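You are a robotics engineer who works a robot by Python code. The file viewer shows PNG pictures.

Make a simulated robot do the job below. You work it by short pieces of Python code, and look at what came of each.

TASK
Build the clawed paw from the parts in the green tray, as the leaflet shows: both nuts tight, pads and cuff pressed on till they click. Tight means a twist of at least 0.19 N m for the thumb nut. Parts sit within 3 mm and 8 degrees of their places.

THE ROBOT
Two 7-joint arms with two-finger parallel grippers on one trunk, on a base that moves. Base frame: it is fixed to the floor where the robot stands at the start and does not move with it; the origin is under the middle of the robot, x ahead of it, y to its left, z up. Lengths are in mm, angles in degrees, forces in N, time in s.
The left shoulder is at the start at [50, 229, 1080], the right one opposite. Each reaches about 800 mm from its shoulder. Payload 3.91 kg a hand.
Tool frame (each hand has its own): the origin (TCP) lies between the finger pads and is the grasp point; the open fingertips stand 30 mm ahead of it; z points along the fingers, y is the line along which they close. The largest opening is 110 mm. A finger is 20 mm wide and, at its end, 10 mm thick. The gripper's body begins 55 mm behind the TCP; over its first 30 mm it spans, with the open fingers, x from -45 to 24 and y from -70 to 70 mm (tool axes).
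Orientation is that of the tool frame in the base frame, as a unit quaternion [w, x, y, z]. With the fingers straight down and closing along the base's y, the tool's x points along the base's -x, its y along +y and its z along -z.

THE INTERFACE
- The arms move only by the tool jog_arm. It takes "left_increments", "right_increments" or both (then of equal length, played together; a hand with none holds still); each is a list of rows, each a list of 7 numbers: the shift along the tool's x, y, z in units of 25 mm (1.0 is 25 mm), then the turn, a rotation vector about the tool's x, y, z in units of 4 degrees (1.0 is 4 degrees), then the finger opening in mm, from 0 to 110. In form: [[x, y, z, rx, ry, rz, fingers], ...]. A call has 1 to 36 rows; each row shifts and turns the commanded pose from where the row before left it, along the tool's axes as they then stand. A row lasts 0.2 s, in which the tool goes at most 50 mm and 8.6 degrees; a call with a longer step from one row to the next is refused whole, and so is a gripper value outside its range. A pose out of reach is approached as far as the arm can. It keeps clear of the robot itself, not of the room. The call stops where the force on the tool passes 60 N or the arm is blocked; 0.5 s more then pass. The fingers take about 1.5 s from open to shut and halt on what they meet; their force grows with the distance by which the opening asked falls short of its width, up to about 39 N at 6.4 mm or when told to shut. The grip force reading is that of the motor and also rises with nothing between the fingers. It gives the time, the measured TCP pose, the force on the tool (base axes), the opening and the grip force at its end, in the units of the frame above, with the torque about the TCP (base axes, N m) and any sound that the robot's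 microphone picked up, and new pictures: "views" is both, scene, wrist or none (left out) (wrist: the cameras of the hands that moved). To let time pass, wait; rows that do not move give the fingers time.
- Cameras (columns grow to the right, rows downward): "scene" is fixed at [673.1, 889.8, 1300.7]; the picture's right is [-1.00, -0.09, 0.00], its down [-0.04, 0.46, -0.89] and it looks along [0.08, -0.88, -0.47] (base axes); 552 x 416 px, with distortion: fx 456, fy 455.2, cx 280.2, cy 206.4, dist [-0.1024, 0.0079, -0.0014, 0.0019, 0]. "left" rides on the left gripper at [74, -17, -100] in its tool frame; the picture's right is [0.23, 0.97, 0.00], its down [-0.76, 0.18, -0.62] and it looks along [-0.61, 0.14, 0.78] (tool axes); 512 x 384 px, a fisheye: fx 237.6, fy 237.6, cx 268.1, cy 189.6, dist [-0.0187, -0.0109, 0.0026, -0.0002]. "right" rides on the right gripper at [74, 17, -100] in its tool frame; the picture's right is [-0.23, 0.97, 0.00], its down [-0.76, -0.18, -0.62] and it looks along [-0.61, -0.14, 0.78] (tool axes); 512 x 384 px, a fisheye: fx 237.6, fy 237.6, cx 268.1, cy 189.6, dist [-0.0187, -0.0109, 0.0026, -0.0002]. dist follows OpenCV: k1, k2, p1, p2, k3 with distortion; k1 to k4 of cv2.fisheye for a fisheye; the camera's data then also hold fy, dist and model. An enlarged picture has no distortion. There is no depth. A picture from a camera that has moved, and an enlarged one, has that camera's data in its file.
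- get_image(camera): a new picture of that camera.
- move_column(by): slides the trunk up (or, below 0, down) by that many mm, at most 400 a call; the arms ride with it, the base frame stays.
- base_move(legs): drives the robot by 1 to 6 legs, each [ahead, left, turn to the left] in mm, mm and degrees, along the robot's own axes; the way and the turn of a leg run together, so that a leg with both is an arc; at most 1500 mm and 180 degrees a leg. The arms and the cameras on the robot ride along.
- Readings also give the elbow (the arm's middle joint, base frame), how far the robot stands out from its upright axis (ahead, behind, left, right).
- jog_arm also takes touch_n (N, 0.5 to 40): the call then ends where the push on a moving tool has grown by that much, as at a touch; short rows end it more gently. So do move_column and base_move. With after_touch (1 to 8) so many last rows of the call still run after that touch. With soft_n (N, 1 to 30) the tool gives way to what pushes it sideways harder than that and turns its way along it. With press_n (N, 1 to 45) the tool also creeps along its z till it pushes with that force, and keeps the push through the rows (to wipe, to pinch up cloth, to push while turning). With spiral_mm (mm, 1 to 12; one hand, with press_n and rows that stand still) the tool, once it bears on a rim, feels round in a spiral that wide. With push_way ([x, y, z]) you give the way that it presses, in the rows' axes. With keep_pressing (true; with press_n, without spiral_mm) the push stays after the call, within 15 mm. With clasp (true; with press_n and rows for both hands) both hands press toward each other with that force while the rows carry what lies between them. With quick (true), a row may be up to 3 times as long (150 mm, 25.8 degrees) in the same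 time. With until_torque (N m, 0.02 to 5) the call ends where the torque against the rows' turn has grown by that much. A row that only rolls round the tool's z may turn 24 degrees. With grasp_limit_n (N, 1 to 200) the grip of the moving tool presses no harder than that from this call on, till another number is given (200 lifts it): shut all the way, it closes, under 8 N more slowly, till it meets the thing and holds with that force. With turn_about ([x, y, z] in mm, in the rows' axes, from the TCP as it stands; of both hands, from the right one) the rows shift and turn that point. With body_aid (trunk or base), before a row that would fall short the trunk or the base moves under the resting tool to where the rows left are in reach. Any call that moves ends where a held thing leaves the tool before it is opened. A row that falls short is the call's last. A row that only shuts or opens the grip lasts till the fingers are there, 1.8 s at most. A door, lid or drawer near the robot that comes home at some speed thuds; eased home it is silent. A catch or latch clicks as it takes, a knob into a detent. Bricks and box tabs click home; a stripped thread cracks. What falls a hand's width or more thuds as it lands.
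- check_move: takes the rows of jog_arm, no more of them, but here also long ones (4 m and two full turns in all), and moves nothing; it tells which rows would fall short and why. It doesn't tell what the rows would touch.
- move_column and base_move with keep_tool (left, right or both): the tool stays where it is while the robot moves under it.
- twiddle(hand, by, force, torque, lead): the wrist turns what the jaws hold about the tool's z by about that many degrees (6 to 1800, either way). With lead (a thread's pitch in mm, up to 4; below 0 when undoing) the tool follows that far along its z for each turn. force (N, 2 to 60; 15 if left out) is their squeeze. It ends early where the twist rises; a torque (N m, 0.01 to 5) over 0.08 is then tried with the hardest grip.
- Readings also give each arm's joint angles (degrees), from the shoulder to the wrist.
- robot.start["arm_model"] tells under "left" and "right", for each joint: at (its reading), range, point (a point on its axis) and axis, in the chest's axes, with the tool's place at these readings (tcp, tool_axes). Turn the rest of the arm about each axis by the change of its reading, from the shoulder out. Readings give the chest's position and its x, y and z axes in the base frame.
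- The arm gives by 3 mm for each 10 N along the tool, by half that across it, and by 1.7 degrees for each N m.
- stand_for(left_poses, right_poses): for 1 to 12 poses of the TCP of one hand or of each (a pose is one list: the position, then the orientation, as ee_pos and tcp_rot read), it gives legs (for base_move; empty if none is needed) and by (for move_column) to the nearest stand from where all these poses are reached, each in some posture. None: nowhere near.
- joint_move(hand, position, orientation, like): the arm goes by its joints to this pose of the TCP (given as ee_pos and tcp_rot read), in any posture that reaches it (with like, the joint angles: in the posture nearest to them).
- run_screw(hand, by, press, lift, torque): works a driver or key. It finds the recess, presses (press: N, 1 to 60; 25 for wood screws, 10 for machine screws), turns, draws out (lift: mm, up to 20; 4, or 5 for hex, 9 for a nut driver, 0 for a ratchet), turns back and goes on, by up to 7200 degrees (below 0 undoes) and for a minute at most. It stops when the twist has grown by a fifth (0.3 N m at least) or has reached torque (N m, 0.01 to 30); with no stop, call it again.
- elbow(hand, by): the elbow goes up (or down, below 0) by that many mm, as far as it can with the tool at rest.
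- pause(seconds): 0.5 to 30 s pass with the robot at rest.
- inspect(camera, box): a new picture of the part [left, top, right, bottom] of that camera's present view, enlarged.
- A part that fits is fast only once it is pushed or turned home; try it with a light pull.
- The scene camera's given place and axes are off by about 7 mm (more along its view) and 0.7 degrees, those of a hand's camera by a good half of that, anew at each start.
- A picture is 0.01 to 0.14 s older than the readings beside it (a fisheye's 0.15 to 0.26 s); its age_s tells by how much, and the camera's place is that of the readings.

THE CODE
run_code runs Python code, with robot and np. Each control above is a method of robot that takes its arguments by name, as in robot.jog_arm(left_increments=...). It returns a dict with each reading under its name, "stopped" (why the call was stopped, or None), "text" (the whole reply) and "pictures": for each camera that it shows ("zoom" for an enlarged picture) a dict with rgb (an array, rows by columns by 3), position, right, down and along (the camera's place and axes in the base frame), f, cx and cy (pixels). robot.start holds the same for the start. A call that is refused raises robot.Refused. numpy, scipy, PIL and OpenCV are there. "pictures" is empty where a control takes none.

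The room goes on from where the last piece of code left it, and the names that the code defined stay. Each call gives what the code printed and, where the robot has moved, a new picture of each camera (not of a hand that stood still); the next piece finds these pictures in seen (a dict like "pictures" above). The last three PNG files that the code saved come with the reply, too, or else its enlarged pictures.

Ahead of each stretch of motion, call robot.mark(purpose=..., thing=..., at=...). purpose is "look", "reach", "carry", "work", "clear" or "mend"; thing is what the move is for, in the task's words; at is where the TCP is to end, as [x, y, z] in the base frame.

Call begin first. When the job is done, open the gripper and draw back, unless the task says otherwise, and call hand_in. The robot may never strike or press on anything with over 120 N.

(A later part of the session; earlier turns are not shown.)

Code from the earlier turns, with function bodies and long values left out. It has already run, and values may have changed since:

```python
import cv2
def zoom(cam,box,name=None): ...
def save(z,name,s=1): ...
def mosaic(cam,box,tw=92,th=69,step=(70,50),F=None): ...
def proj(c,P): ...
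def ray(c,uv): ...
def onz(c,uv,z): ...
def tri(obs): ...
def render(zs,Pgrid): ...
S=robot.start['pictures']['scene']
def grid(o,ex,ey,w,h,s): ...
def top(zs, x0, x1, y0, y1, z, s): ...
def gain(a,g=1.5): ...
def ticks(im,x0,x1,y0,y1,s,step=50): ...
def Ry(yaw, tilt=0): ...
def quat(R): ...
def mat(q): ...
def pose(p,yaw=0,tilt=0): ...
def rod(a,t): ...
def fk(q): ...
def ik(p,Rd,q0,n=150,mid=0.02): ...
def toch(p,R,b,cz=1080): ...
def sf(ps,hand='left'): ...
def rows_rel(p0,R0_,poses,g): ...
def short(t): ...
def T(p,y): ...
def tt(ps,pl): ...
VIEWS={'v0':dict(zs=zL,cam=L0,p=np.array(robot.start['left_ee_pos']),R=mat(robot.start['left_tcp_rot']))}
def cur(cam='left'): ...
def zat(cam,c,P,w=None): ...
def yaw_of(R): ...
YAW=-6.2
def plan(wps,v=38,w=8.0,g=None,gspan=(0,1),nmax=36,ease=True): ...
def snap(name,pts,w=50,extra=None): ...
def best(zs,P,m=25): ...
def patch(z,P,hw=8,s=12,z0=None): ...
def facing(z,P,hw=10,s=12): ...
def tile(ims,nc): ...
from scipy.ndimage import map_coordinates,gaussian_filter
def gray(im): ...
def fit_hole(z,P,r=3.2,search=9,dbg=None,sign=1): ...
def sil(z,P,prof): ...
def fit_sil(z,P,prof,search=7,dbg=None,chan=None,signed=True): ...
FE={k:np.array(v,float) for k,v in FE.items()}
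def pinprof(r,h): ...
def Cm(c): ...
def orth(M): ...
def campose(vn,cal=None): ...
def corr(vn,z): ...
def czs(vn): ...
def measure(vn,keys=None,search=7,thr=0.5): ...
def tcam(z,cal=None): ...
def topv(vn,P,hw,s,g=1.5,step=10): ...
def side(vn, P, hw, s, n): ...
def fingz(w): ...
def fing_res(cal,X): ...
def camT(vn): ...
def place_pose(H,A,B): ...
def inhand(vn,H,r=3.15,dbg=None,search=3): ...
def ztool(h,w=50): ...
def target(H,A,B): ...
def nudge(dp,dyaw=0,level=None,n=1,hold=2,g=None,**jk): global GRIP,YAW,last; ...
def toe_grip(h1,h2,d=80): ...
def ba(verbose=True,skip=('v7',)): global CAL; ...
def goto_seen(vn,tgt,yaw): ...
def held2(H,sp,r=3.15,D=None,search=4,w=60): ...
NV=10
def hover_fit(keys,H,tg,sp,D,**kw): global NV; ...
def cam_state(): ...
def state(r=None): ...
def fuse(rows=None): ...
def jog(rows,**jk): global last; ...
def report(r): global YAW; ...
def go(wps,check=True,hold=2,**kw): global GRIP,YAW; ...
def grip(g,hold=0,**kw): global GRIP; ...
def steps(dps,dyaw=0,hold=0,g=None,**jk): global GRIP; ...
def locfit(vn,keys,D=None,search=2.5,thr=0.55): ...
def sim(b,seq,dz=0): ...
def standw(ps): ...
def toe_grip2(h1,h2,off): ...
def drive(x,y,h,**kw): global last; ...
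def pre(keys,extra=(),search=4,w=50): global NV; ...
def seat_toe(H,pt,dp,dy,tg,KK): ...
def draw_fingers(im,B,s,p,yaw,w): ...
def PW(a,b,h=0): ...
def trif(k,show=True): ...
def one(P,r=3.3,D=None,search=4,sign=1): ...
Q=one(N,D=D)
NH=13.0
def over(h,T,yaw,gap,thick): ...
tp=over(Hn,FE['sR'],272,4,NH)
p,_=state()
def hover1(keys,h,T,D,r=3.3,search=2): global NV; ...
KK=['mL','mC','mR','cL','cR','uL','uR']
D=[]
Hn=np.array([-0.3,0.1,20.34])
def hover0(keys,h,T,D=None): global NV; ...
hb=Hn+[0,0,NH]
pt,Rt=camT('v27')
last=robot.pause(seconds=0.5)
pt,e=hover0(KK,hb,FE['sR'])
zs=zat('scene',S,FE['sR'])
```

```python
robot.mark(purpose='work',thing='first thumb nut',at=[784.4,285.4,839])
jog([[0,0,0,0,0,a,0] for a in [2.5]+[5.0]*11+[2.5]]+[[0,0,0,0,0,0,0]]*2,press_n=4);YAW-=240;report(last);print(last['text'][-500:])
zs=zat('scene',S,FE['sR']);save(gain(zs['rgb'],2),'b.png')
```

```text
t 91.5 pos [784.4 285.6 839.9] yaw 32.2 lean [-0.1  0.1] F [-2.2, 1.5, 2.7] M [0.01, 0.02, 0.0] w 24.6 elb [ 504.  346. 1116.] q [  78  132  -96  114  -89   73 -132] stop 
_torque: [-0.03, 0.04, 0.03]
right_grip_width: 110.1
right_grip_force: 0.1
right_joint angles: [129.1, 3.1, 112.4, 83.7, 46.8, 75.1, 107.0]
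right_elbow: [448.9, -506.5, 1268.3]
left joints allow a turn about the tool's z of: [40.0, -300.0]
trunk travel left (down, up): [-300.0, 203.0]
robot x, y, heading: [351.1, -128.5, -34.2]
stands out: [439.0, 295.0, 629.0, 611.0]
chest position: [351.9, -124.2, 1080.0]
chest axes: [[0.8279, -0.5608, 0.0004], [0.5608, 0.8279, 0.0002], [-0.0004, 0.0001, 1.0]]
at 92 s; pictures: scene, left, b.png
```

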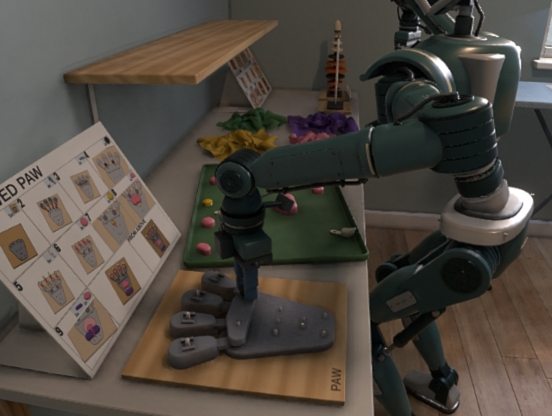

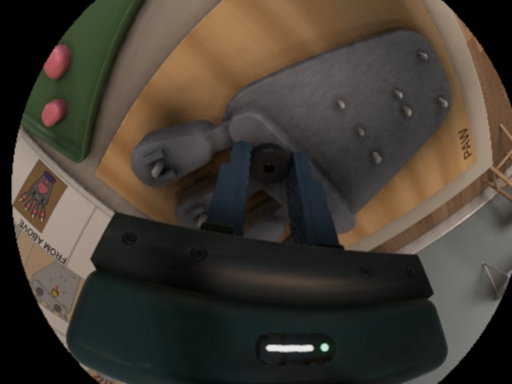

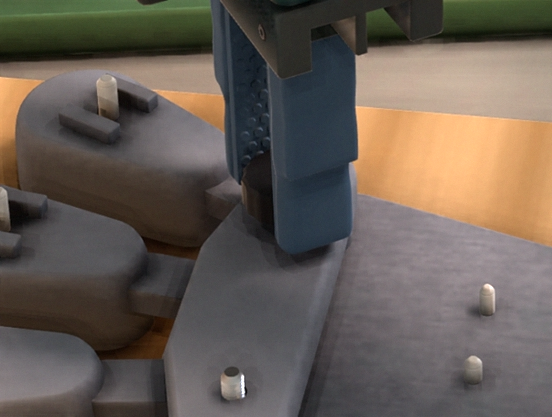

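```python
pt,e=hover0(KK,hb,FE['sR'])
D=[];print(fit_hole(tcam(ztool(Hn)),Hn,3.3,2,D))
last=robot.twiddle(hand='left',by=1500,lead=1.0,torque=0.3,force=15);fuse();report(last)
print({k:v for k,v in last.items() if not k.startswith(('left_','right_','text','pictures','chest'))})
zs=zat('scene',S,FE['sR']);save(gain(zs['rgb'],2),'b.png')
```

```text
view v30 7 [-0.11 -0.83  0.18 -0.    0.01  0.01] max res 0.08
  tool [784.48 284.79 840.15] lean [-0.04  0.11] err [-0.19  0.3   4.25]
(array([-0.15659547,  0.18345724, 20.34      ]), np.float64(3.365893964395945), np.float64(0.033202494029071515))
t 157.1 pos [783.  286.6 836.3] yaw 11.4 lean [ 0.1 -0.4] F [-0.7, -0.5, -0.1] M [0.04, -0.03, -0.04] w 39.1 elb [ 558.  312. 1223.] q [  43  131  -86  114  -71   48 -158] stop 
    ['fingers rolled: 1100.0', 'strokes: 7']
{'stopped': None, 'time_s': 157.1, 'trunk travel left (down, up)': [-300.0, 203.0], 'robot x, y, heading': [351.1, -128.5, -34.2], 'stands out': [440.0, 295.0, 638.0, 611.0], 'fingers rolled': 1100.0, 'strokes': 7}
at 157 s; pictures: scene, left, b.png
```

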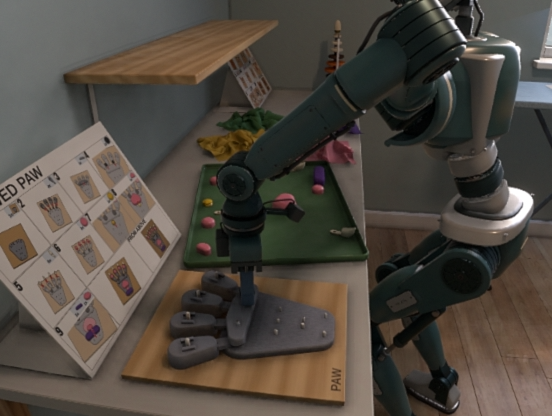

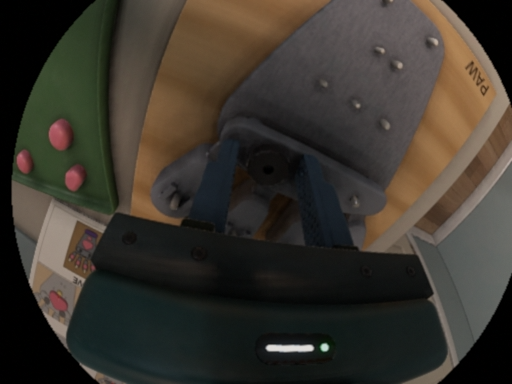

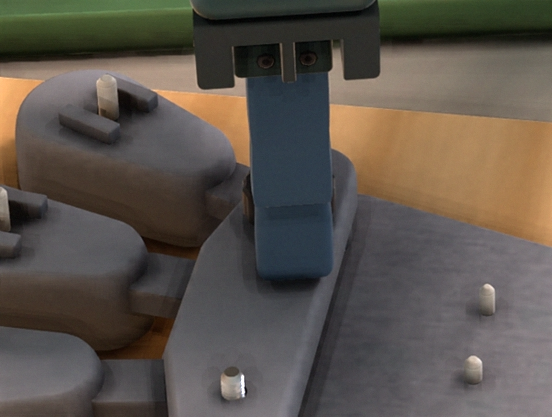

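```python
print(last['text'][:200]);print([l for l in last['text'].split('\n') if not l.startswith(('left_','right_'))])
robot.pause(seconds=0.5)
pt,e=hover0(KK,hb,FE['sR'])
pt,Rt=camT('v%d'%(NV-1));D=[]
for zt_ in (818.6,):
    h=Rt.T@(np.r_[FE['sR'][:2],zt_]-pt);z=tcam(ztool(h));Q,r_,q=fit_hole(z,h,3.3,3,D);d=Rt@(Q-z['position']);pc=pt+Rt@z['position']
    t=((FE['sR']-pc)[:2]@d[:2])/(d[:2]@d[:2]);print('nut top',pc+t*d,r_,q)
save(gain(z['rgb'],2),'a.png')
```

```text
time_s: 157.1
left_ee_pos: [782.3, 285.6, 836.1]
left_tcp_rot: [0.001, -0.1, 0.995, -0.003]
left_contact_force: [-0.7, -0.5, -0.1]
left_mean force: [-0.11, 0.07, -0.2]
left_ft_torque: [0.04, -0.03, -0
['time_s: 157.1', 'trunk travel left (down, up): [-300.0, 203.0]', 'robot x, y, heading: [351.1, -128.5, -34.2]', 'stands out: [440.0, 295.0, 638.0, 611.0]', 'chest position: [352.2, -124.3, 1079.6]', 'chest axes: [[0.8279, -0.5609, 0.0], [0.5609, 0.8279, 0.0], [0.0, 0.0, 1.0]]', 'fingers rolled: 1100.0', 'strokes: 7']
  view v31 6 [ 0.26 -1.92 -0.05 -0.03 -0.02  0.04] max res 0.06
  tool [783.59 285.17 836.38] lean [ 0.14 -0.44] err [0.53 0.32 8.02]
nut top [784.0821859  286.24008788 818.89912968] 3.316883841656675 0.18018140017869122
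at 158 s; pictures: scene, a.png
```

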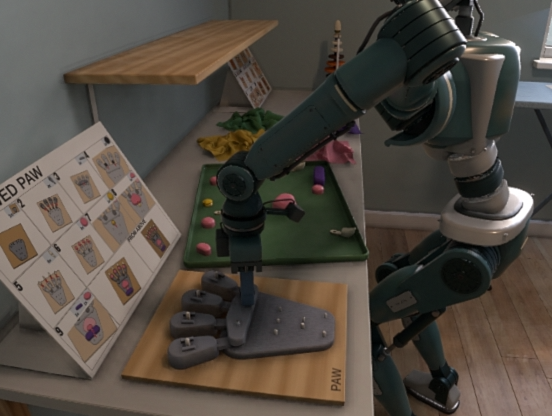

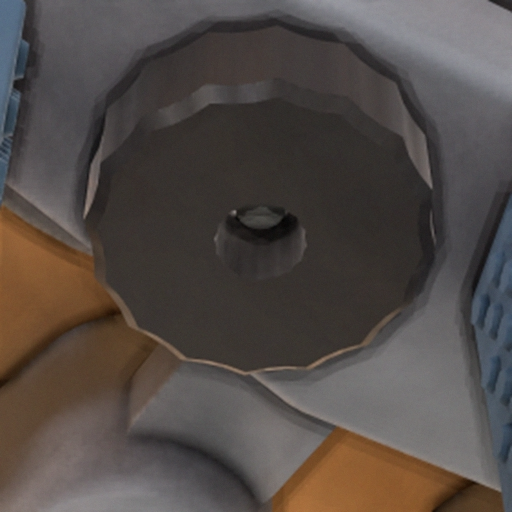

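```python
GRIP=39
steps([[e[0],e[1],3.0]])
last=robot.twiddle(hand='left',by=720,lead=1.0,torque=0.28,force=15);fuse();report(last)
print(last['stopped'])
zs=zat('scene',S,FE['sR']);save(gain(zs['rgb'],2),'b.png')
```

```text
t 158.0 pos [784.2 285.5 839.4] yaw 11.4 lean [ 0.1 -0.4] F [-0.1, -0.1, 0.6] M [0.0, 0.0, -0.01] w 39.1 elb [ 556.  312. 1223.] q [  43  132  -86  114  -71   49 -158] stop 
t 192.2 pos [783.4 286.3 838.2] yaw 101.9 lean [ 0.  -0.2] F [-0.2, 0.1, 0.2] M [-0.01, -0.01, 0.02] w 39.2 elb [ 591.  284. 1256.] q [ 26 133 -81 114 -59  38 -74] stop the twist at the wrist rose to the torque asked for
    ['fingers rolled: 265.0', 'strokes: 4', 'stopped: the twist at the wrist rose to the torque asked for']
the twist at the wrist rose to the torque asked for
at 192 s; pictures: scene, left, b.png
```

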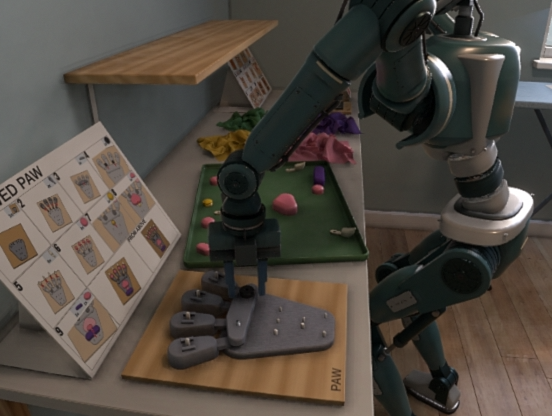

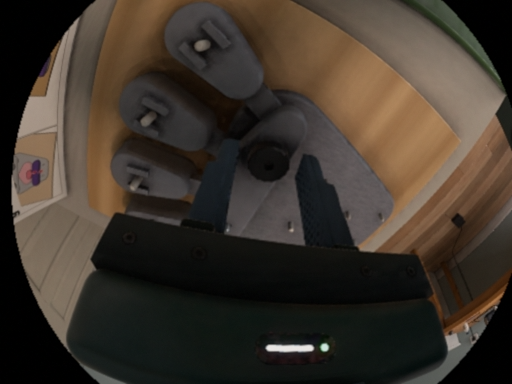

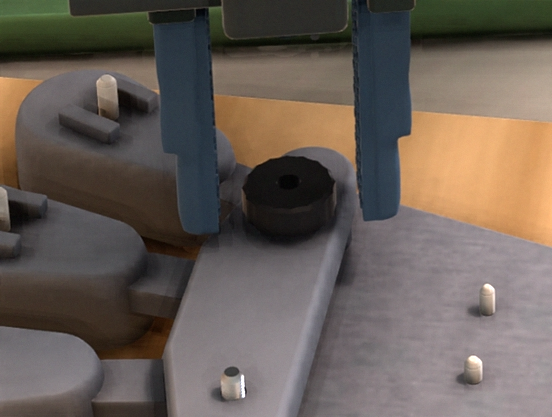

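```python
p,_=state()
robot.mark(purpose='clear',thing='first thumb nut',at=[p[0],p[1],866])
go([([p[0],p[1],868],YAW)],v=30,hold=0,ease=False)
robot.mark(purpose='reach',thing='second thumb nut',at=[945.7,-336,795])
last=robot.elbow(hand='left',by=-205);fuse();report(last)
def overlay(z,circles,g=2,s=2):
    im=cv2.resize(gain(z['rgb'],g),None,fx=s,fy=s,interpolation=cv2.INTER_CUBIC);th=np.linspace(0,2*np.pi,40)
    for P,r in circles:
        for q in proj(z,np.array(P)+r*np.c_[np.cos(th),np.sin(th),0*th]): cv2.circle(im,tuple(np.round((q+.5)*s-.5).astype(int)),1,(255,0,0),-1)
    return im
zs=corr('s0',zat('scene',S,FE['sR']+[0,20,0]));x,y=FE['sR'][:2];xl,yl=FE['sL'][:2]
save(overlay(zs,[((x,y,805.6),13),((x,y,818.6),12),((x,y,818.6),3.3),((xl,yl,805.6),3.3),((xl,yl,811.1),2)]),'a.png')
B=(880,1010,-400,-280);save(ticks(gain(top(czs('v26')+czs('v25'),*B,772,4),1.8),*B,4,20),'b.png')
```

```text
t 192.9 pos [784.2 286.3 868.7] yaw 101.9 lean [ 0.  -0.1] F [-1.0, -0.2, 0.7] M [0.0, 0.03, -0.01] w 39.2 elb [ 571.  280. 1273.] q [ 27 137 -79 115 -56  43 -76] stop 
t 195.1 pos [784.4 286.6 868.8] yaw 101.9 lean [ 0.  -0.1] F [0.5, -0.2, -0.4] M [-0.02, 0.0, 0.03] w 39.2 elb [ 489.  344. 1066.] q [ 93 134 -94 115 -93  89 -63] stop
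at 195 s; pictures: scene, left, a.png, b.png
```

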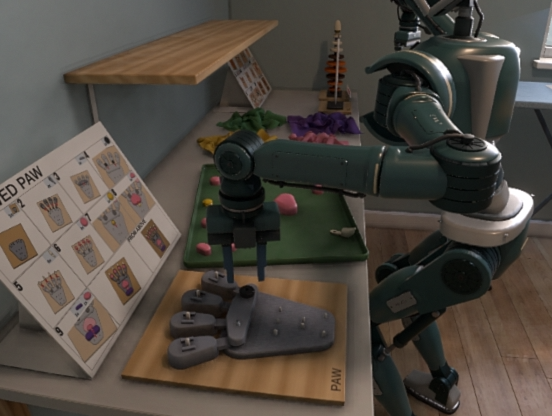

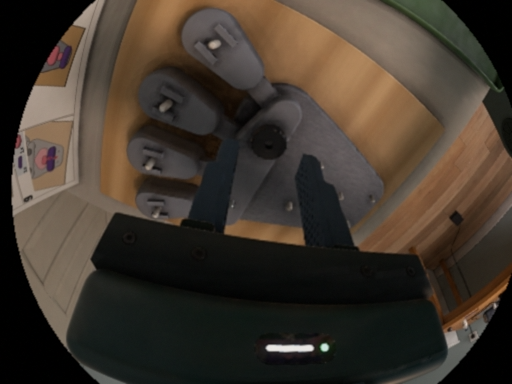

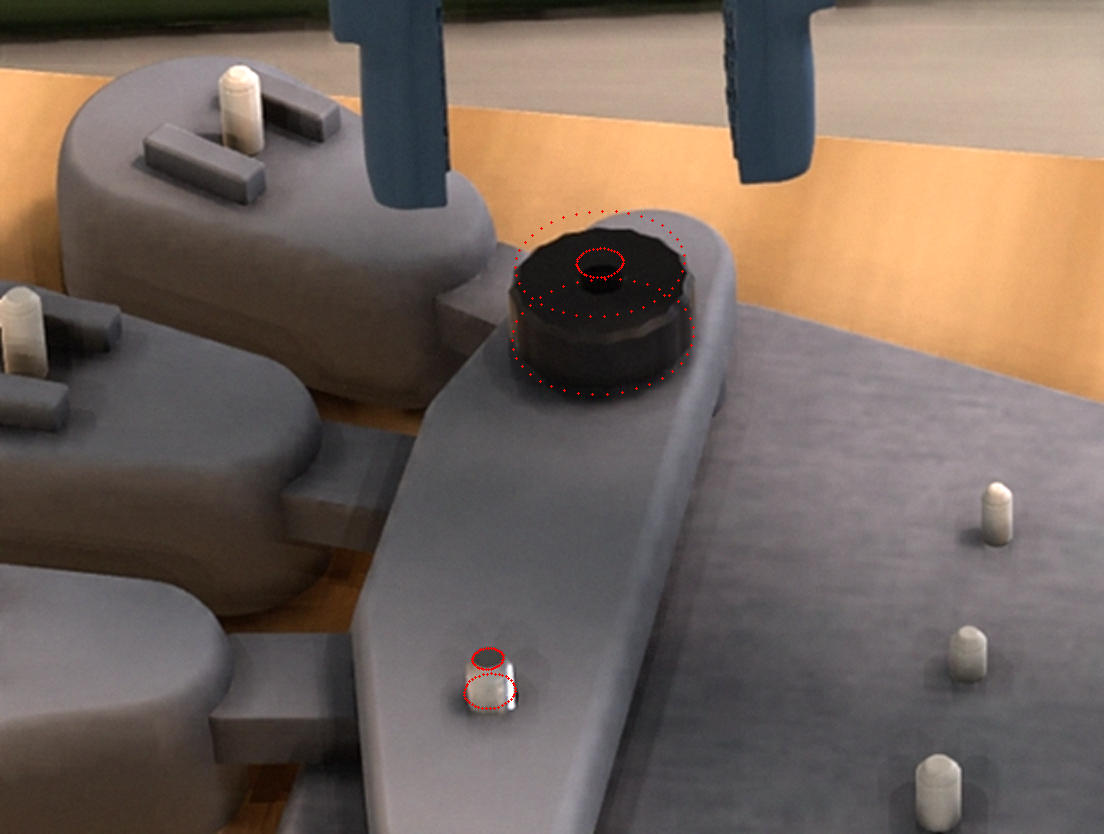

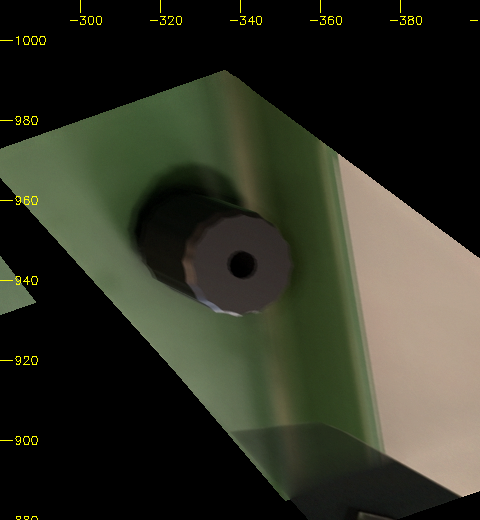

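```python
NH=11.4;N=FE['n2'];ZF=763.0
go([([820,100,858],100),([875,-160,838],98),([N[0]-5,N[1]+8,826],97),([N[0],N[1],814],97)],v=38,g=38)
FE['cl3']=np.array([813.,-356,767.7]);FE['cl4']=np.array([756.,-343,767.7])
for v in ['s0','v0','v1','v13','v17']: measure(v,['cl3','cl4'],search=7)
trif('cl3');trif('cl4')
vn,D=pre(['n2','cl3','cl4'],[(950,-245,775),(830,-340,775),(735,-345,775)],search=3);locfit(vn,['n2','cl3','cl4']);vN2=vn
save(tile(D,6),'a.png')
```

```text
t 199.3 pos [ 946.1 -335.6  812.2] yaw 97.0 lean [-0.1  0.1] F [-1.0, 0.3, 0.3] M [-0.02, 0.04, 0.01] w 38.2 elb [ 812.  -74. 1053.] q [ 85  17 -98  49 -88  80 -16] stop 
cl3 [ 814.71 -360.77  767.65] [('s0', 0.11), ('v0', 0.25), ('v1', 0.1), ('v13', 0.12), ('v17', 0.1)]
cl4 [ 756.62 -348.37  767.83] [('s0', 0.06), ('v0', 0.08), ('v17', 0.02)]
  view v32 3 [ 0.52 -1.05  0.1  -0.01 -0.01  0.02] max res 0.22
at 199 s; pictures: scene, left, a.png
```

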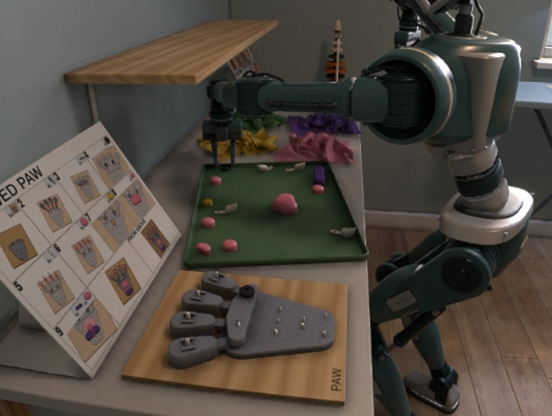

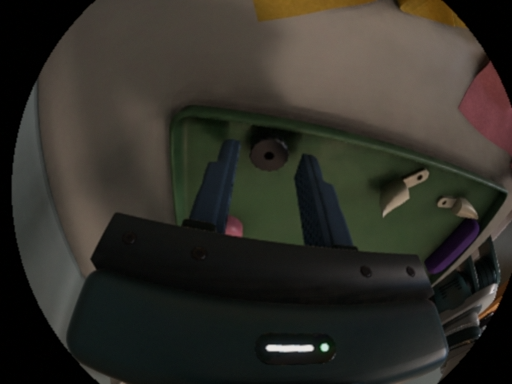

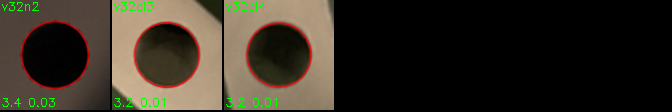

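```python
go([([N[0],N[1],796.3],97)],v=15)
vn,D=pre(['n2','cl3','cl4'],search=3);locfit(vn,['n2','cl3','cl4'])
Q=one(N,D=D);pt,Rt=state();print(pt)
if abs(Q[0])>0.5: steps([Rt@[Q[0],Q[1],0]])
grip(0,hold=1)
Q=one(N,D=D);Hn=Q.copy()
assert abs(Q[0])<1.0
tp=over(Hn,FE['sL'],272,4,NH);p,_=state()
robot.mark(purpose='carry',thing='second thumb nut',at=[tp[0],tp[1],tp[2]-5])
go([([p[0]-3,p[1]+3,826],YAW+2),([865,-100,842],150),([812,210,872],235),([tp[0]+1,tp[1]-8,868],270),(tp,272)],v=38,w=8.3)
hb=Hn+[0,0,NH];pt,e=hover0(KK,hb,FE['sL'],D);save(tile(D,12),'a.png')
```

```text
t 200.1 pos [ 945.7 -335.6  796.1] yaw 97.0 lean [-0.1  0.1] F [0.1, 0.2, 0.3] M [-0.02, -0.02, -0.02] w 38.2 elb [ 811.  -73. 1046.] q [ 83  17 -98  49 -88  79 -16] stop 
  view v33 3 [-0.29 -1.27 -0.03 -0.01 -0.03  0.07] max res 0.21
  seen in tool [ 0.21 -0.28 20.81] r 3.35 q 0.03
[ 945.50854954 -336.10487742  795.80185217]
t 201.1 pos [ 945.5 -336.   795.8] yaw 97.0 lean [-0.   0.2] F [0.1, -1.6, 0.3] M [0.0, 0.01, 0.01] w 23.8 elb [ 813.  -73. 1045.] q [ 84  17 -98  49 -89  78 -16] stop 
  seen in tool [ 0.48  0.12 20.81] r 3.36 q 0.03
t 206.6 pos [787.5 359.9 846.2] yaw 272.1 lean [ 0.1 -0.1] F [-0.4, -0.6, 0.4] M [0.03, -0.02, 0.01] w 23.8 elb [ 487.  344. 1051.] q [ 96 135 -98 101 -95  87  93] stop 
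  view v34 4 [ 1.12  0.26 -0.81  0.02  0.    0.05] max res 0.2
  tool [787.99 361.31 844.25] lean [ 0.18 -0.15] err [-0.02 -2.41 -0.97]
at 207 s; pictures: scene, left, a.png
```

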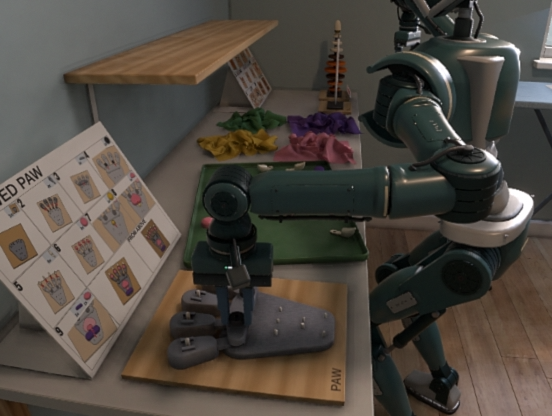

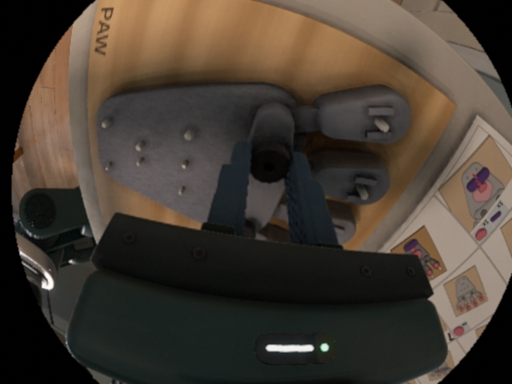

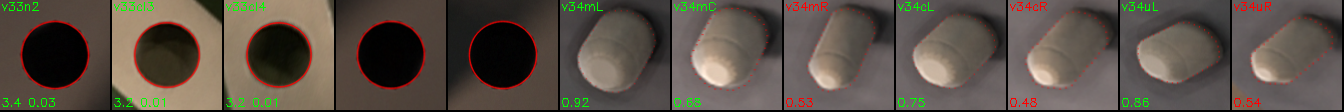

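```python
hb=np.array([0.3,0.1,Hn[2]+NH])
steps([[0,-1.9,0]],hold=2)
pt,e=hover0(KK,hb,FE['sL'])
if np.hypot(*e[:2])<1.2:
    steps([[e[0]*.75,e[1]*.75,-0.3]]+[[0,0,-1.0]]*6,touch_n=3)
    last=robot.pause(seconds=0.5);print(last['left_contact_force']);pt,e=hover0(KK,hb,FE['sL'])
zs=zat('scene',S,FE['sL']);save(gain(zs['rgb'],2),'b.png')
```

```text
t 207.3 pos [787.9 359.2 844.5] yaw 272.1 lean [ 0.1 -0.1] F [1.4, -0.6, -0.5] M [-0.01, -0.03, -0.01] w 23.8 elb [ 488.  346. 1051.] q [ 96 135 -98 101 -95  87  93] stop 
  view v35 5 [ 0.09  0.89 -0.61  0.04  0.02  0.05] max res 0.17
  tool [788.26 358.55 845.33] lean [ 0.22 -0.21] err [-0.3   0.57 -2.06]
t 209.6 pos [787.5 358.3 841.5] yaw 271.8 lean [ 0.  -0.1] F [-0.3, 0.5, 0.1] M [-0.02, 0.02, -0.05] w 23.1 elb [ 485.  345. 1050.] q [  99  135 -100  101  -97   87   93] stop stopped in row 7 (left hand): the force on the tool changed by as much as was asked; the commanded pose now li
[-0.6, 0.5, 0.8]
  view v36 4 [-0.18  0.86 -0.87  0.03  0.02  0.04] max res 0.21
  tool [788.05 358.57 840.7 ] lean [ 0.04 -0.2 ] err [0.01 0.55 2.57]
at 210 s; pictures: scene, left, b.png
```

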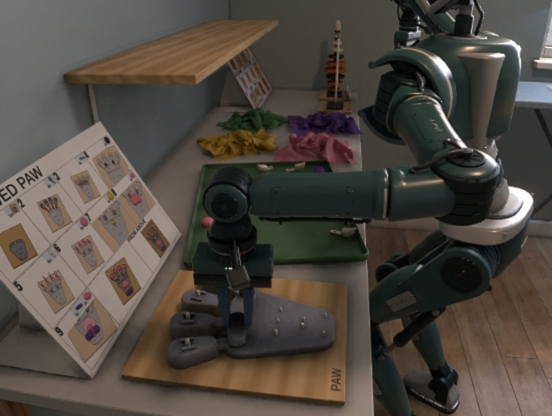

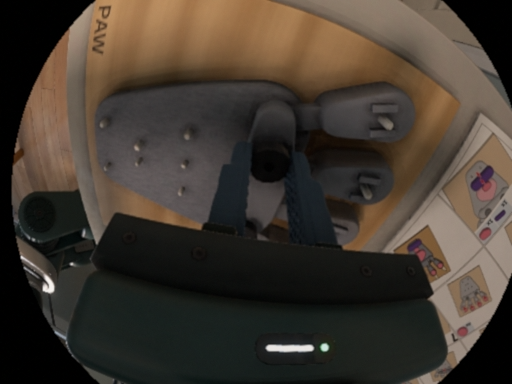

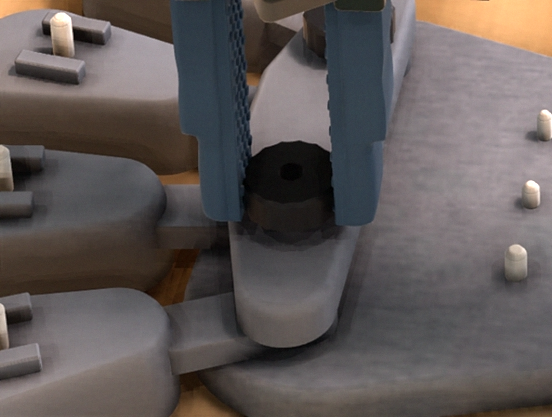

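```python
robot.mark(purpose='work',thing='second thumb nut',at=[788.1,359.2,837.5])
jog([[0,0,0,0,0,a,0] for a in [2.5]+[5.0]*11+[2.5]]+[[0,0,0,0,0,0,0]]*2,press_n=3);YAW-=240;report(last)
pt,e=hover0(KK,hb,FE['sL'])
last=robot.twiddle(hand='left',by=1800,lead=0.8,torque=0.28,force=15);fuse();report(last);GRIP=last['left_grip_width']
zs=corr('s0',zat('scene',S,FE['sL']));save(overlay(zs,[((xl,yl,805),13),((xl,yl,815.8),3.3)],s=1.5),'b.png')
```

```text
t 213.3 pos [787.1 359.6 840.8] yaw 32.1 lean [0.4 0.3] F [2.8, 4.4, 2.8] M [0.1, 0.07, -0.01] w 23.0 elb [ 496.  345. 1111.] q [  81  133  -98  101  -87   74 -147] stop 
  view v37 6 [ 1.22 -0.58 -0.93 -0.01 -0.02  0.03] max res 0.16
  tool [788.62 359.16 840.31] lean [0.43 0.24] err [-0.38  0.08  2.97]
t 278.5 pos [787.8 360.2 838.4] yaw 31.6 lean [-0.2 -0.4] F [0.3, 0.1, -0.3] M [0.04, 0.01, 0.01] w 37.6 elb [ 548.  322. 1208.] q [  48  130  -93  100  -65   52 -154] stop 
    ['fingers rolled: 1080.0', 'strokes: 7']
at 279 s; pictures: scene, left, b.png
```

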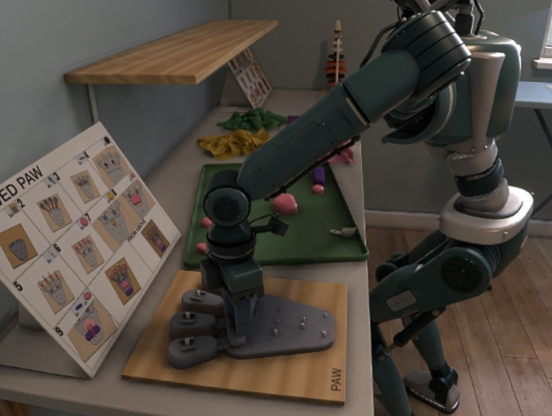

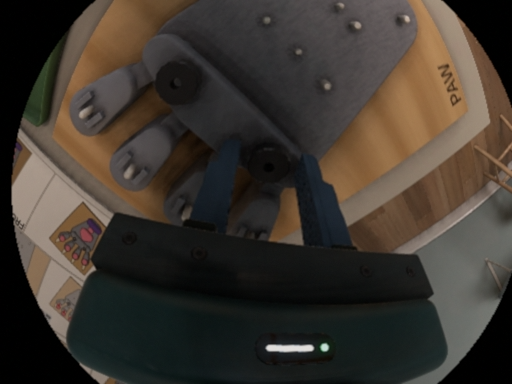

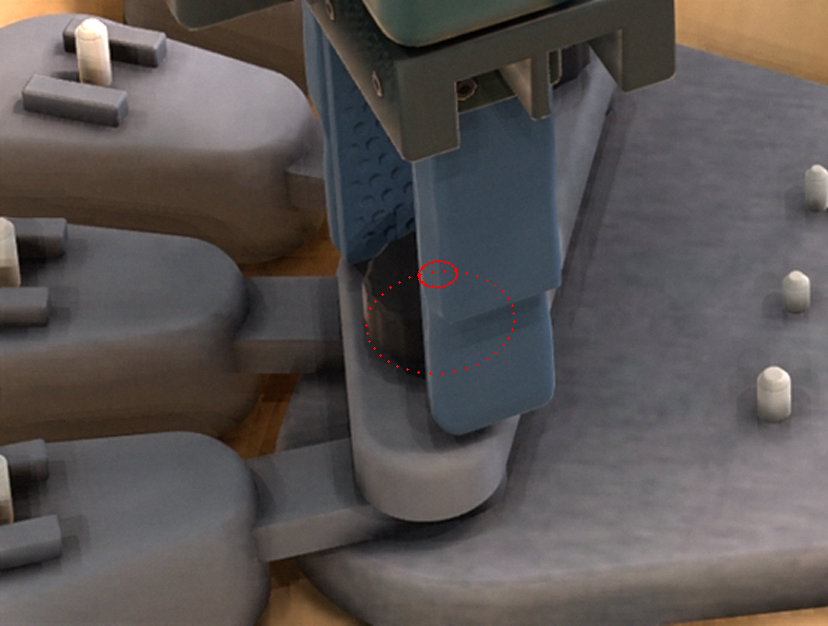

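```python
last=robot.twiddle(hand='left',by=720,lead=0.8,torque=0.28,force=15);fuse();report(last);GRIP=last['left_grip_width']
zs=corr('s0',zat('scene',S,FE['sL']));save(overlay(zs,[((xl,yl,805),13),((xl,yl,815.8),3.3),(FE['mL']+[0,0,4.3],1.7),(FE['mC']+[0,0,3.5],1.2)],s=1.5),'b.png')
```

```text
t 327.7 pos [786.3 358.9 835.9] yaw -116.2 lean [-0.4 -0.7] F [0.0, 1.0, 0.2] M [-0.03, 0.0, -0.04] w 37.1 elb [ 671.  236. 1270.] q [ -2 131 -83 100  -7  32  18] stop the twist at the wrist rose to the torque asked for
    ['fingers rolled: 388.0', 'strokes: 6', 'stopped: the twist at the wrist rose to the torque asked for']
at 328 s; pictures: scene, left, b.png
```

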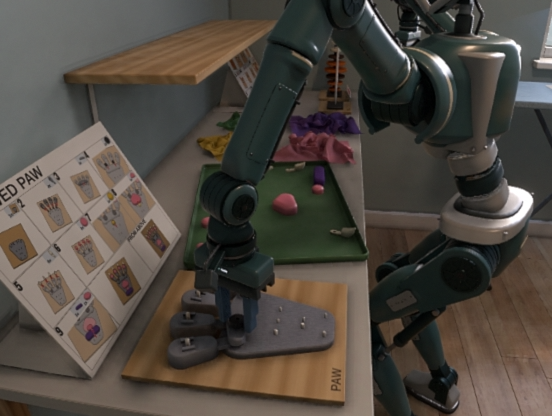

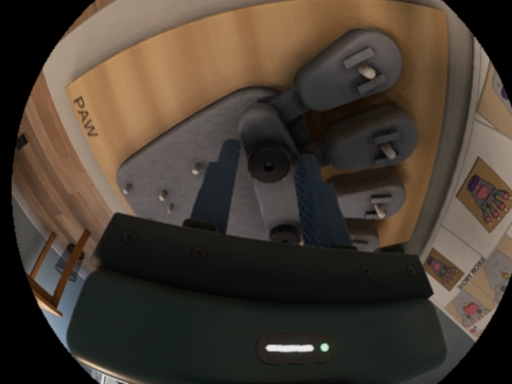

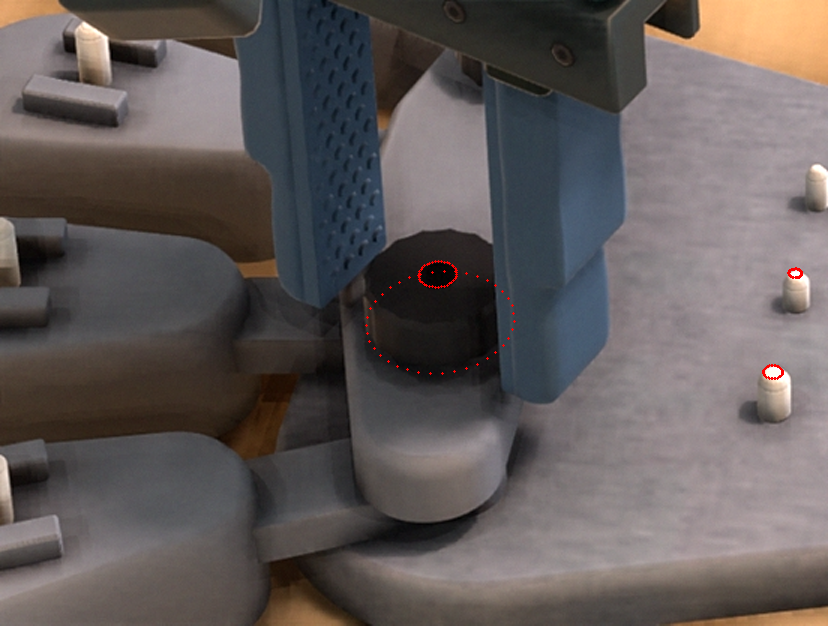

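```python
YAW=243.8
p,_=state()
vn='v%d'%NV;NV+=1;snap(vn,[FE['k'+i] for i in '123']+[FE['mL'],FE['cL'],FE['uL']]);vK=vn
robot.mark(purpose='clear',thing='second thumb nut',at=[p[0],p[1],868])
go([([p[0]+1,p[1],870],YAW)],v=30,hold=0,ease=False)
robot.mark(purpose='reach',thing='first claw',at=[890,-75,797])
last=robot.elbow(hand='left',by=-215);fuse();report(last)
def sidev(vn,P,n,hw=35,s=9):
    n=np.array([n[0],n[1],0.]);n/=np.linalg.norm(n);ez=np.array([0,0,-1.])
    im=gain(render(czs(vn),grid(np.array(P)-hw*n-hw*0.8*ez,n,ez,2*hw,1.4*hw,s)),1.7).copy()
    for k in range(-20,30,10):
        v=int((hw*0.8-k)*s);cv2.line(im,(0,v),(10,v),(255,255,0));cv2.putText(im,str(int(P[2]+k)),(12,v+4),0,0.4,(255,255,0))
    for k in range(-30,31,10):
        u=int((hw+k)*s);cv2.line(im,(u,0),(u,10),(255,255,0));cv2.putText(im,str(k),(u-8,22),0,0.4,(255,255,0))
    return im
CY={'cl1':161,'cl2':196,'cl3':43,'cl4':187}
ims=[]
for vn,k in [('s0','cl1'),('s0','cl2'),('v32','cl3'),('v17','cl4')]:
    u=np.array([np.cos(np.radians(CY[k])),np.sin(np.radians(CY[k])),0]);ims.append(sidev(vn,np.r_[(FE[k]+20*u)[:2],770],u))
save(tile(ims,2),'a.png')
ims=[]
for vn,k in [('v3','cl1'),('v0','cl1'),('v21','cl2'),('v1','cl2'),('v25','cl2'),('v17','cl3'),('v32','cl3'),('v17','cl4')]:
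    u=np.array([np.cos(np.radians(CY[k])),np.sin(np.radians(CY[k])),0]);n_=np.array([-u[1],u[0],0])
    im=gain(render(czs(vn),grid(FE[k]+55*u+25*n_,-n_,-u,50,70,6))).copy();cv2.line(im,(150,0),(150,420),(0,255,255));cv2.putText(im,vn+k,(1,12),0,0.5,(0,255,0));ims.append(im)
save(tile(ims,4),'b.png')
```

```text
t 328.6 pos [787.  359.7 870.2] yaw 243.9 lean [0.1 0.1] F [0.6, -0.1, -0.1] M [0.02, 0.01, 0.01] w 37.1 elb [ 656.  225. 1293.] q [ -1 136 -83 101  -6  35  18] stop 
t 331.4 pos [786.3 360.  870.6] yaw 244.0 lean [0.1 0.2] F [-0.4, -0.6, 0.5] M [-0.03, 0.02, -0.03] w 37.1 elb [ 486.  348. 1079.] q [ 90 134 -94 101 -91  86  65] stop
at 331 s; pictures: scene, left, a.png, b.png
```

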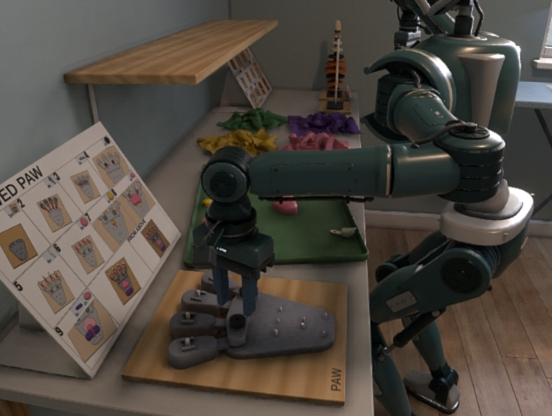

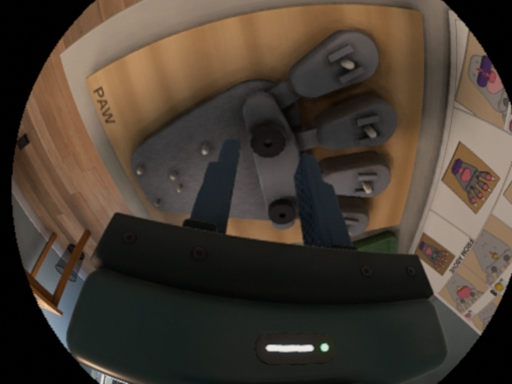

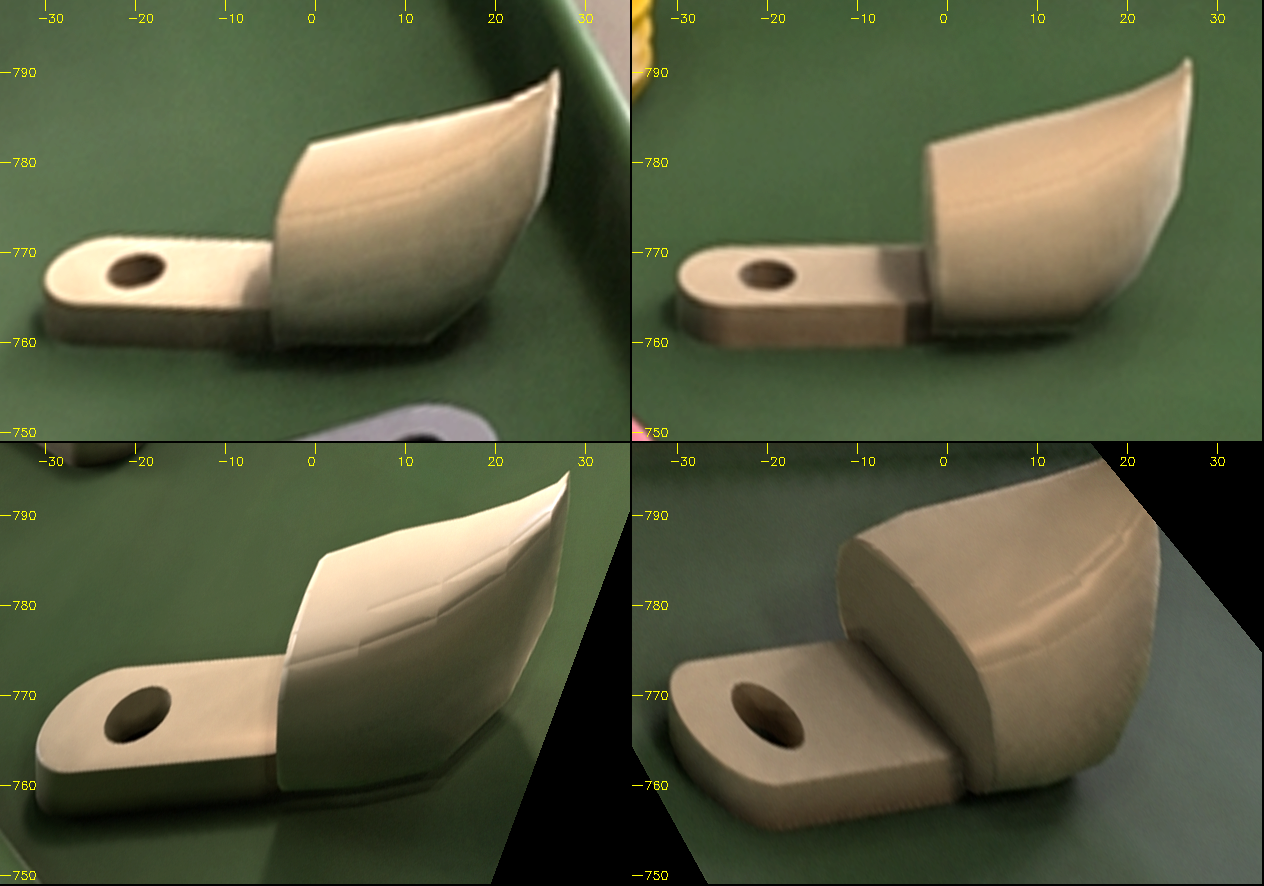

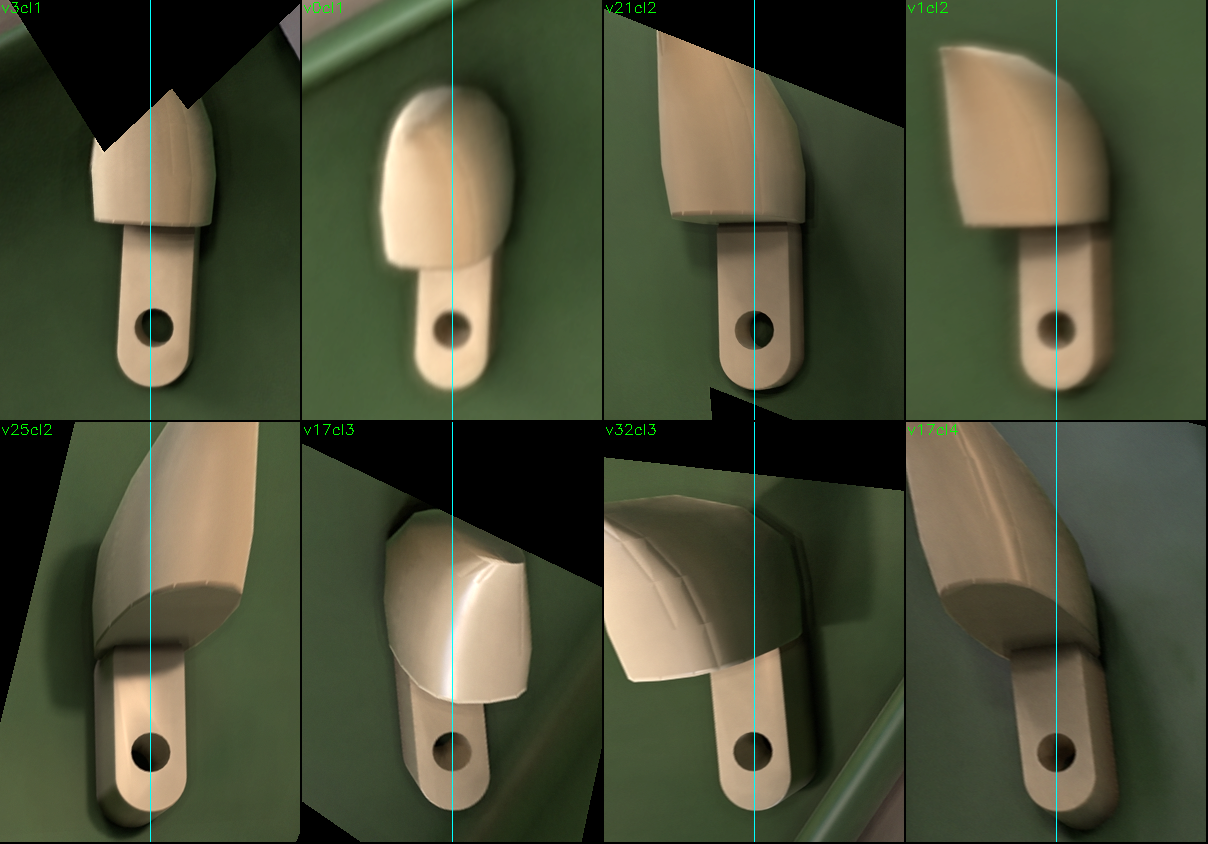

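```python
CY={'cl1':159.5,'cl2':196.3,'cl3':46,'cl4':190}
def U(a): return np.array([np.cos(np.radians(a)),np.sin(np.radians(a)),0])
ims=[]
B=(700,880,-400,-300)
for vn in ['v32','v17','v1','s0']:
    im=ticks(gain(top(czs(vn),*B,763,3.3),1.7),*B,3.3,20)
    draw_fingers(im,B,3.3,FE['cl3']+28*U(CY['cl3']),CY['cl3'],26);draw_fingers(im,B,3.3,FE['cl4']+28*U(CY['cl4']),CY['cl4'],26);ims.append(im)
save(tile(ims,4),'a.png')
im=[ticks(gain(top(czs(v)+ex,780,1000,-400,-320,z_,3),1.7),780,1000,-400,-320,3,20) for z_ in (772,778) for v,ex in (('v32',[corr('v32',VIEWS['v32']['cam'])]),('v26',[corr('v26',VIEWS['v26']['cam'])]))]
save(tile(im,4),'b.png')
```

```text
at 331 s; pictures: a.png, b.png
```

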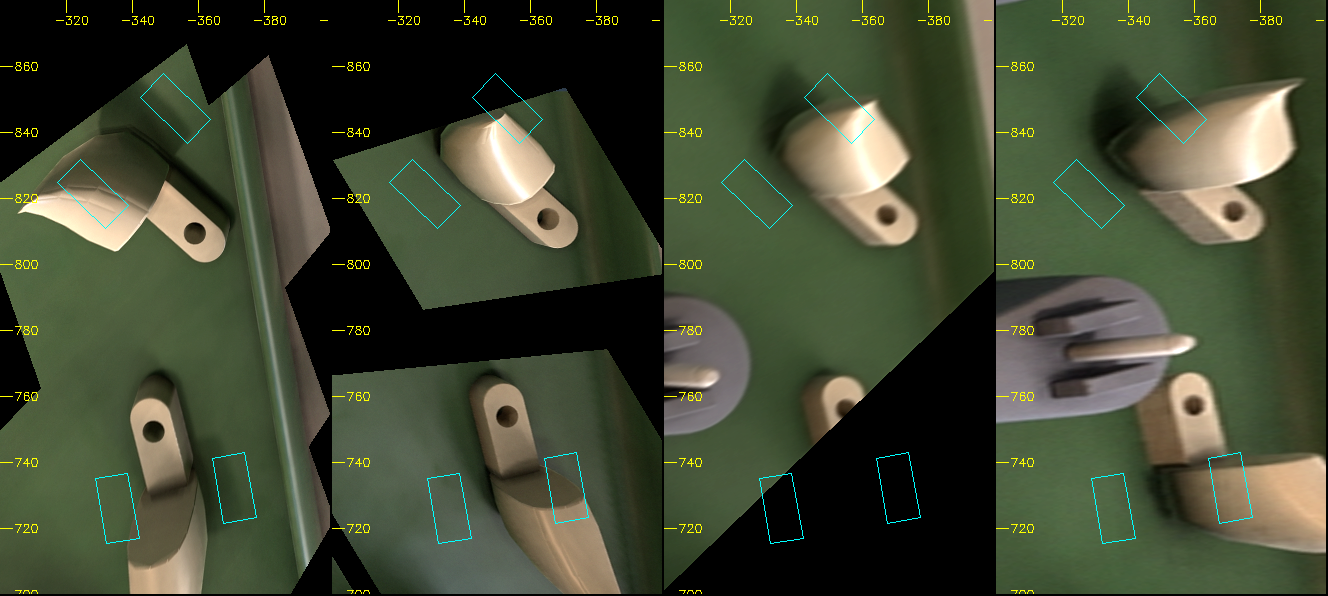

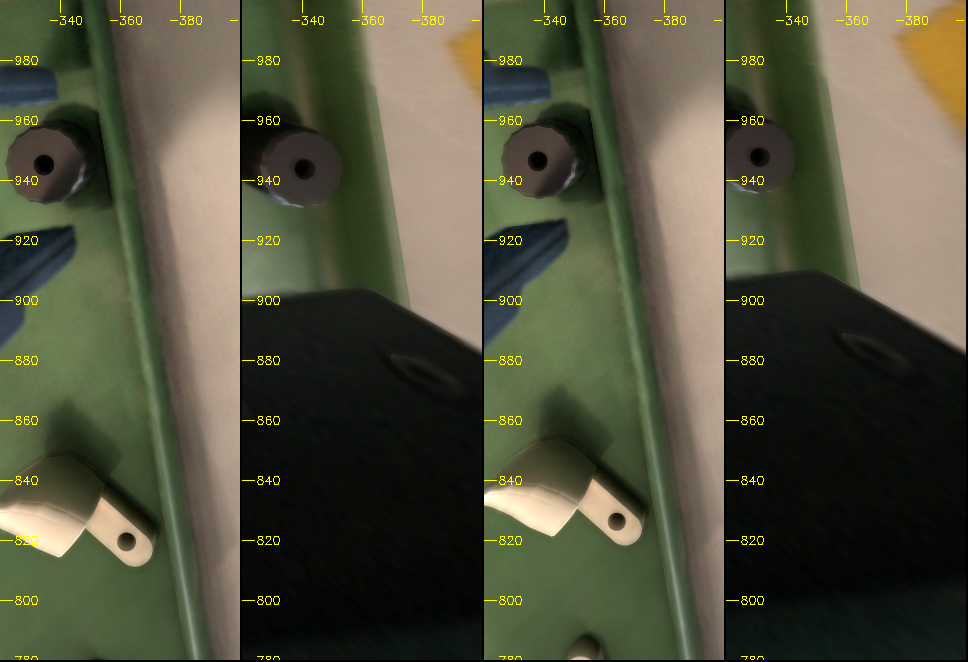

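```python
def tang_dir(z,Q,a0,D=None,L=14,span=12):
    s=12;hw=22;im=patch(z,Q,hw,s);g=np.log(gaussian_filter(gray(im),1.2)+10)
    t=np.arange(-4,L,0.5);th=np.linspace(0.2,np.pi-0.2,16)
    def pts(a,w):
        u=U(a)[:2];n=np.array([-u[1],u[0]])
        E=np.vstack([np.outer(t,u)+w*n,np.outer(t,u)-w*n,-4*u+w*(np.outer(np.cos(th),n)-np.outer(np.sin(th),u))])
        N=np.vstack([np.tile(n,(len(t),1)),np.tile(-n,(len(t),1)),np.outer(np.cos(th),n)-np.outer(np.sin(th),u)]);return E,N
    def smp(E): return map_coordinates(g,[(hw-E[:,0])*s,(hw-E[:,1])*s],order=1)
    def sc(a,w):
        E,N=pts(a,w);return np.tanh(abs(smp(E-0.18*N)-smp(E+0.18*N))/0.25).mean()
    v,a,w=max((sc(a,w),a,w) for a in np.arange(a0-span,a0+span,0.25) for w in (5.8,5.9,6.0,6.1))
    if D is not None:
        im=gain(im).copy()
        for e_ in pts(a,w)[0][::2]: cv2.circle(im,(int(round((hw-e_[1])*s)),int(round((hw-e_[0])*s))),1,(255,0,0),-1)
        D.append(cv2.resize(im,None,fx=.7,fy=.7,interpolation=cv2.INTER_AREA))
    print('  tang dir %.2f w %.1f score %.2f'%(a,w,v));return a
CG=27.0;ZCL=767.8
def claw_seen(h,a_tool,D,L,search=4,span=12):
    z=tcam(ztool(h+5*U(a_tool),64));Q,r_,q=fit_hole(z,h,3.2,search);print('  hole',np.round(Q,2),'r %.3f q %.2f'%(r_,q));return Q,tang_dir(z,Q,a_tool,D,L,span)
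def to_world_dir(a,Rt): w=Rt@U(a);return np.degrees(np.arctan2(w[1],w[0]))
k='cl3';g=FE[k]+CG*U(CY[k]);yc=CY[k]+180
robot.mark(purpose='reach',thing='first claw',at=[g[0],g[1],795])
go([([800,150,866],238),([825,-200,845],229),([g[0],g[1]+6,836],yc),([g[0],g[1],826],yc)],v=40,g=29)
vn,D=pre(['cl3','cl4'],[(950,-245,775),(670,-290,780),(670,-215,780)],search=3);locfit(vn,['cl3','cl4'])
pt,Rt=camT(vn);h=Rt.T@(FE[k]-pt);Q,a=claw_seen(h,0,D,7);print(to_world_dir(a,Rt),pt,state()[0]);save(tile(D,4),'a.png')
```

```text
t 335.9 pos [ 829.5 -343.   827.2] yaw 225.7 lean [-0.2 -0.1] F [0.0, -0.9, -0.5] M [-0.01, -0.01, -0.01] w 29.3 elb [ 820.  -46. 1058.] q [ 86  22 -96  80 -92  82 138] stop 
  view v39 2 [ 0.63  0.72  0.06  0.01 -0.01 -0.01] max res 0.05
  hole [-23.75   1.09  59.88] r 3.241 q 0.01
  tang dir -3.50 w 6.0 score 0.99
49.20287754379796 [ 830.64036652 -342.77360941  827.4402244 ] [ 829.51237349 -343.02480007  827.22439511]
at 336 s; pictures: scene, left, a.png
```

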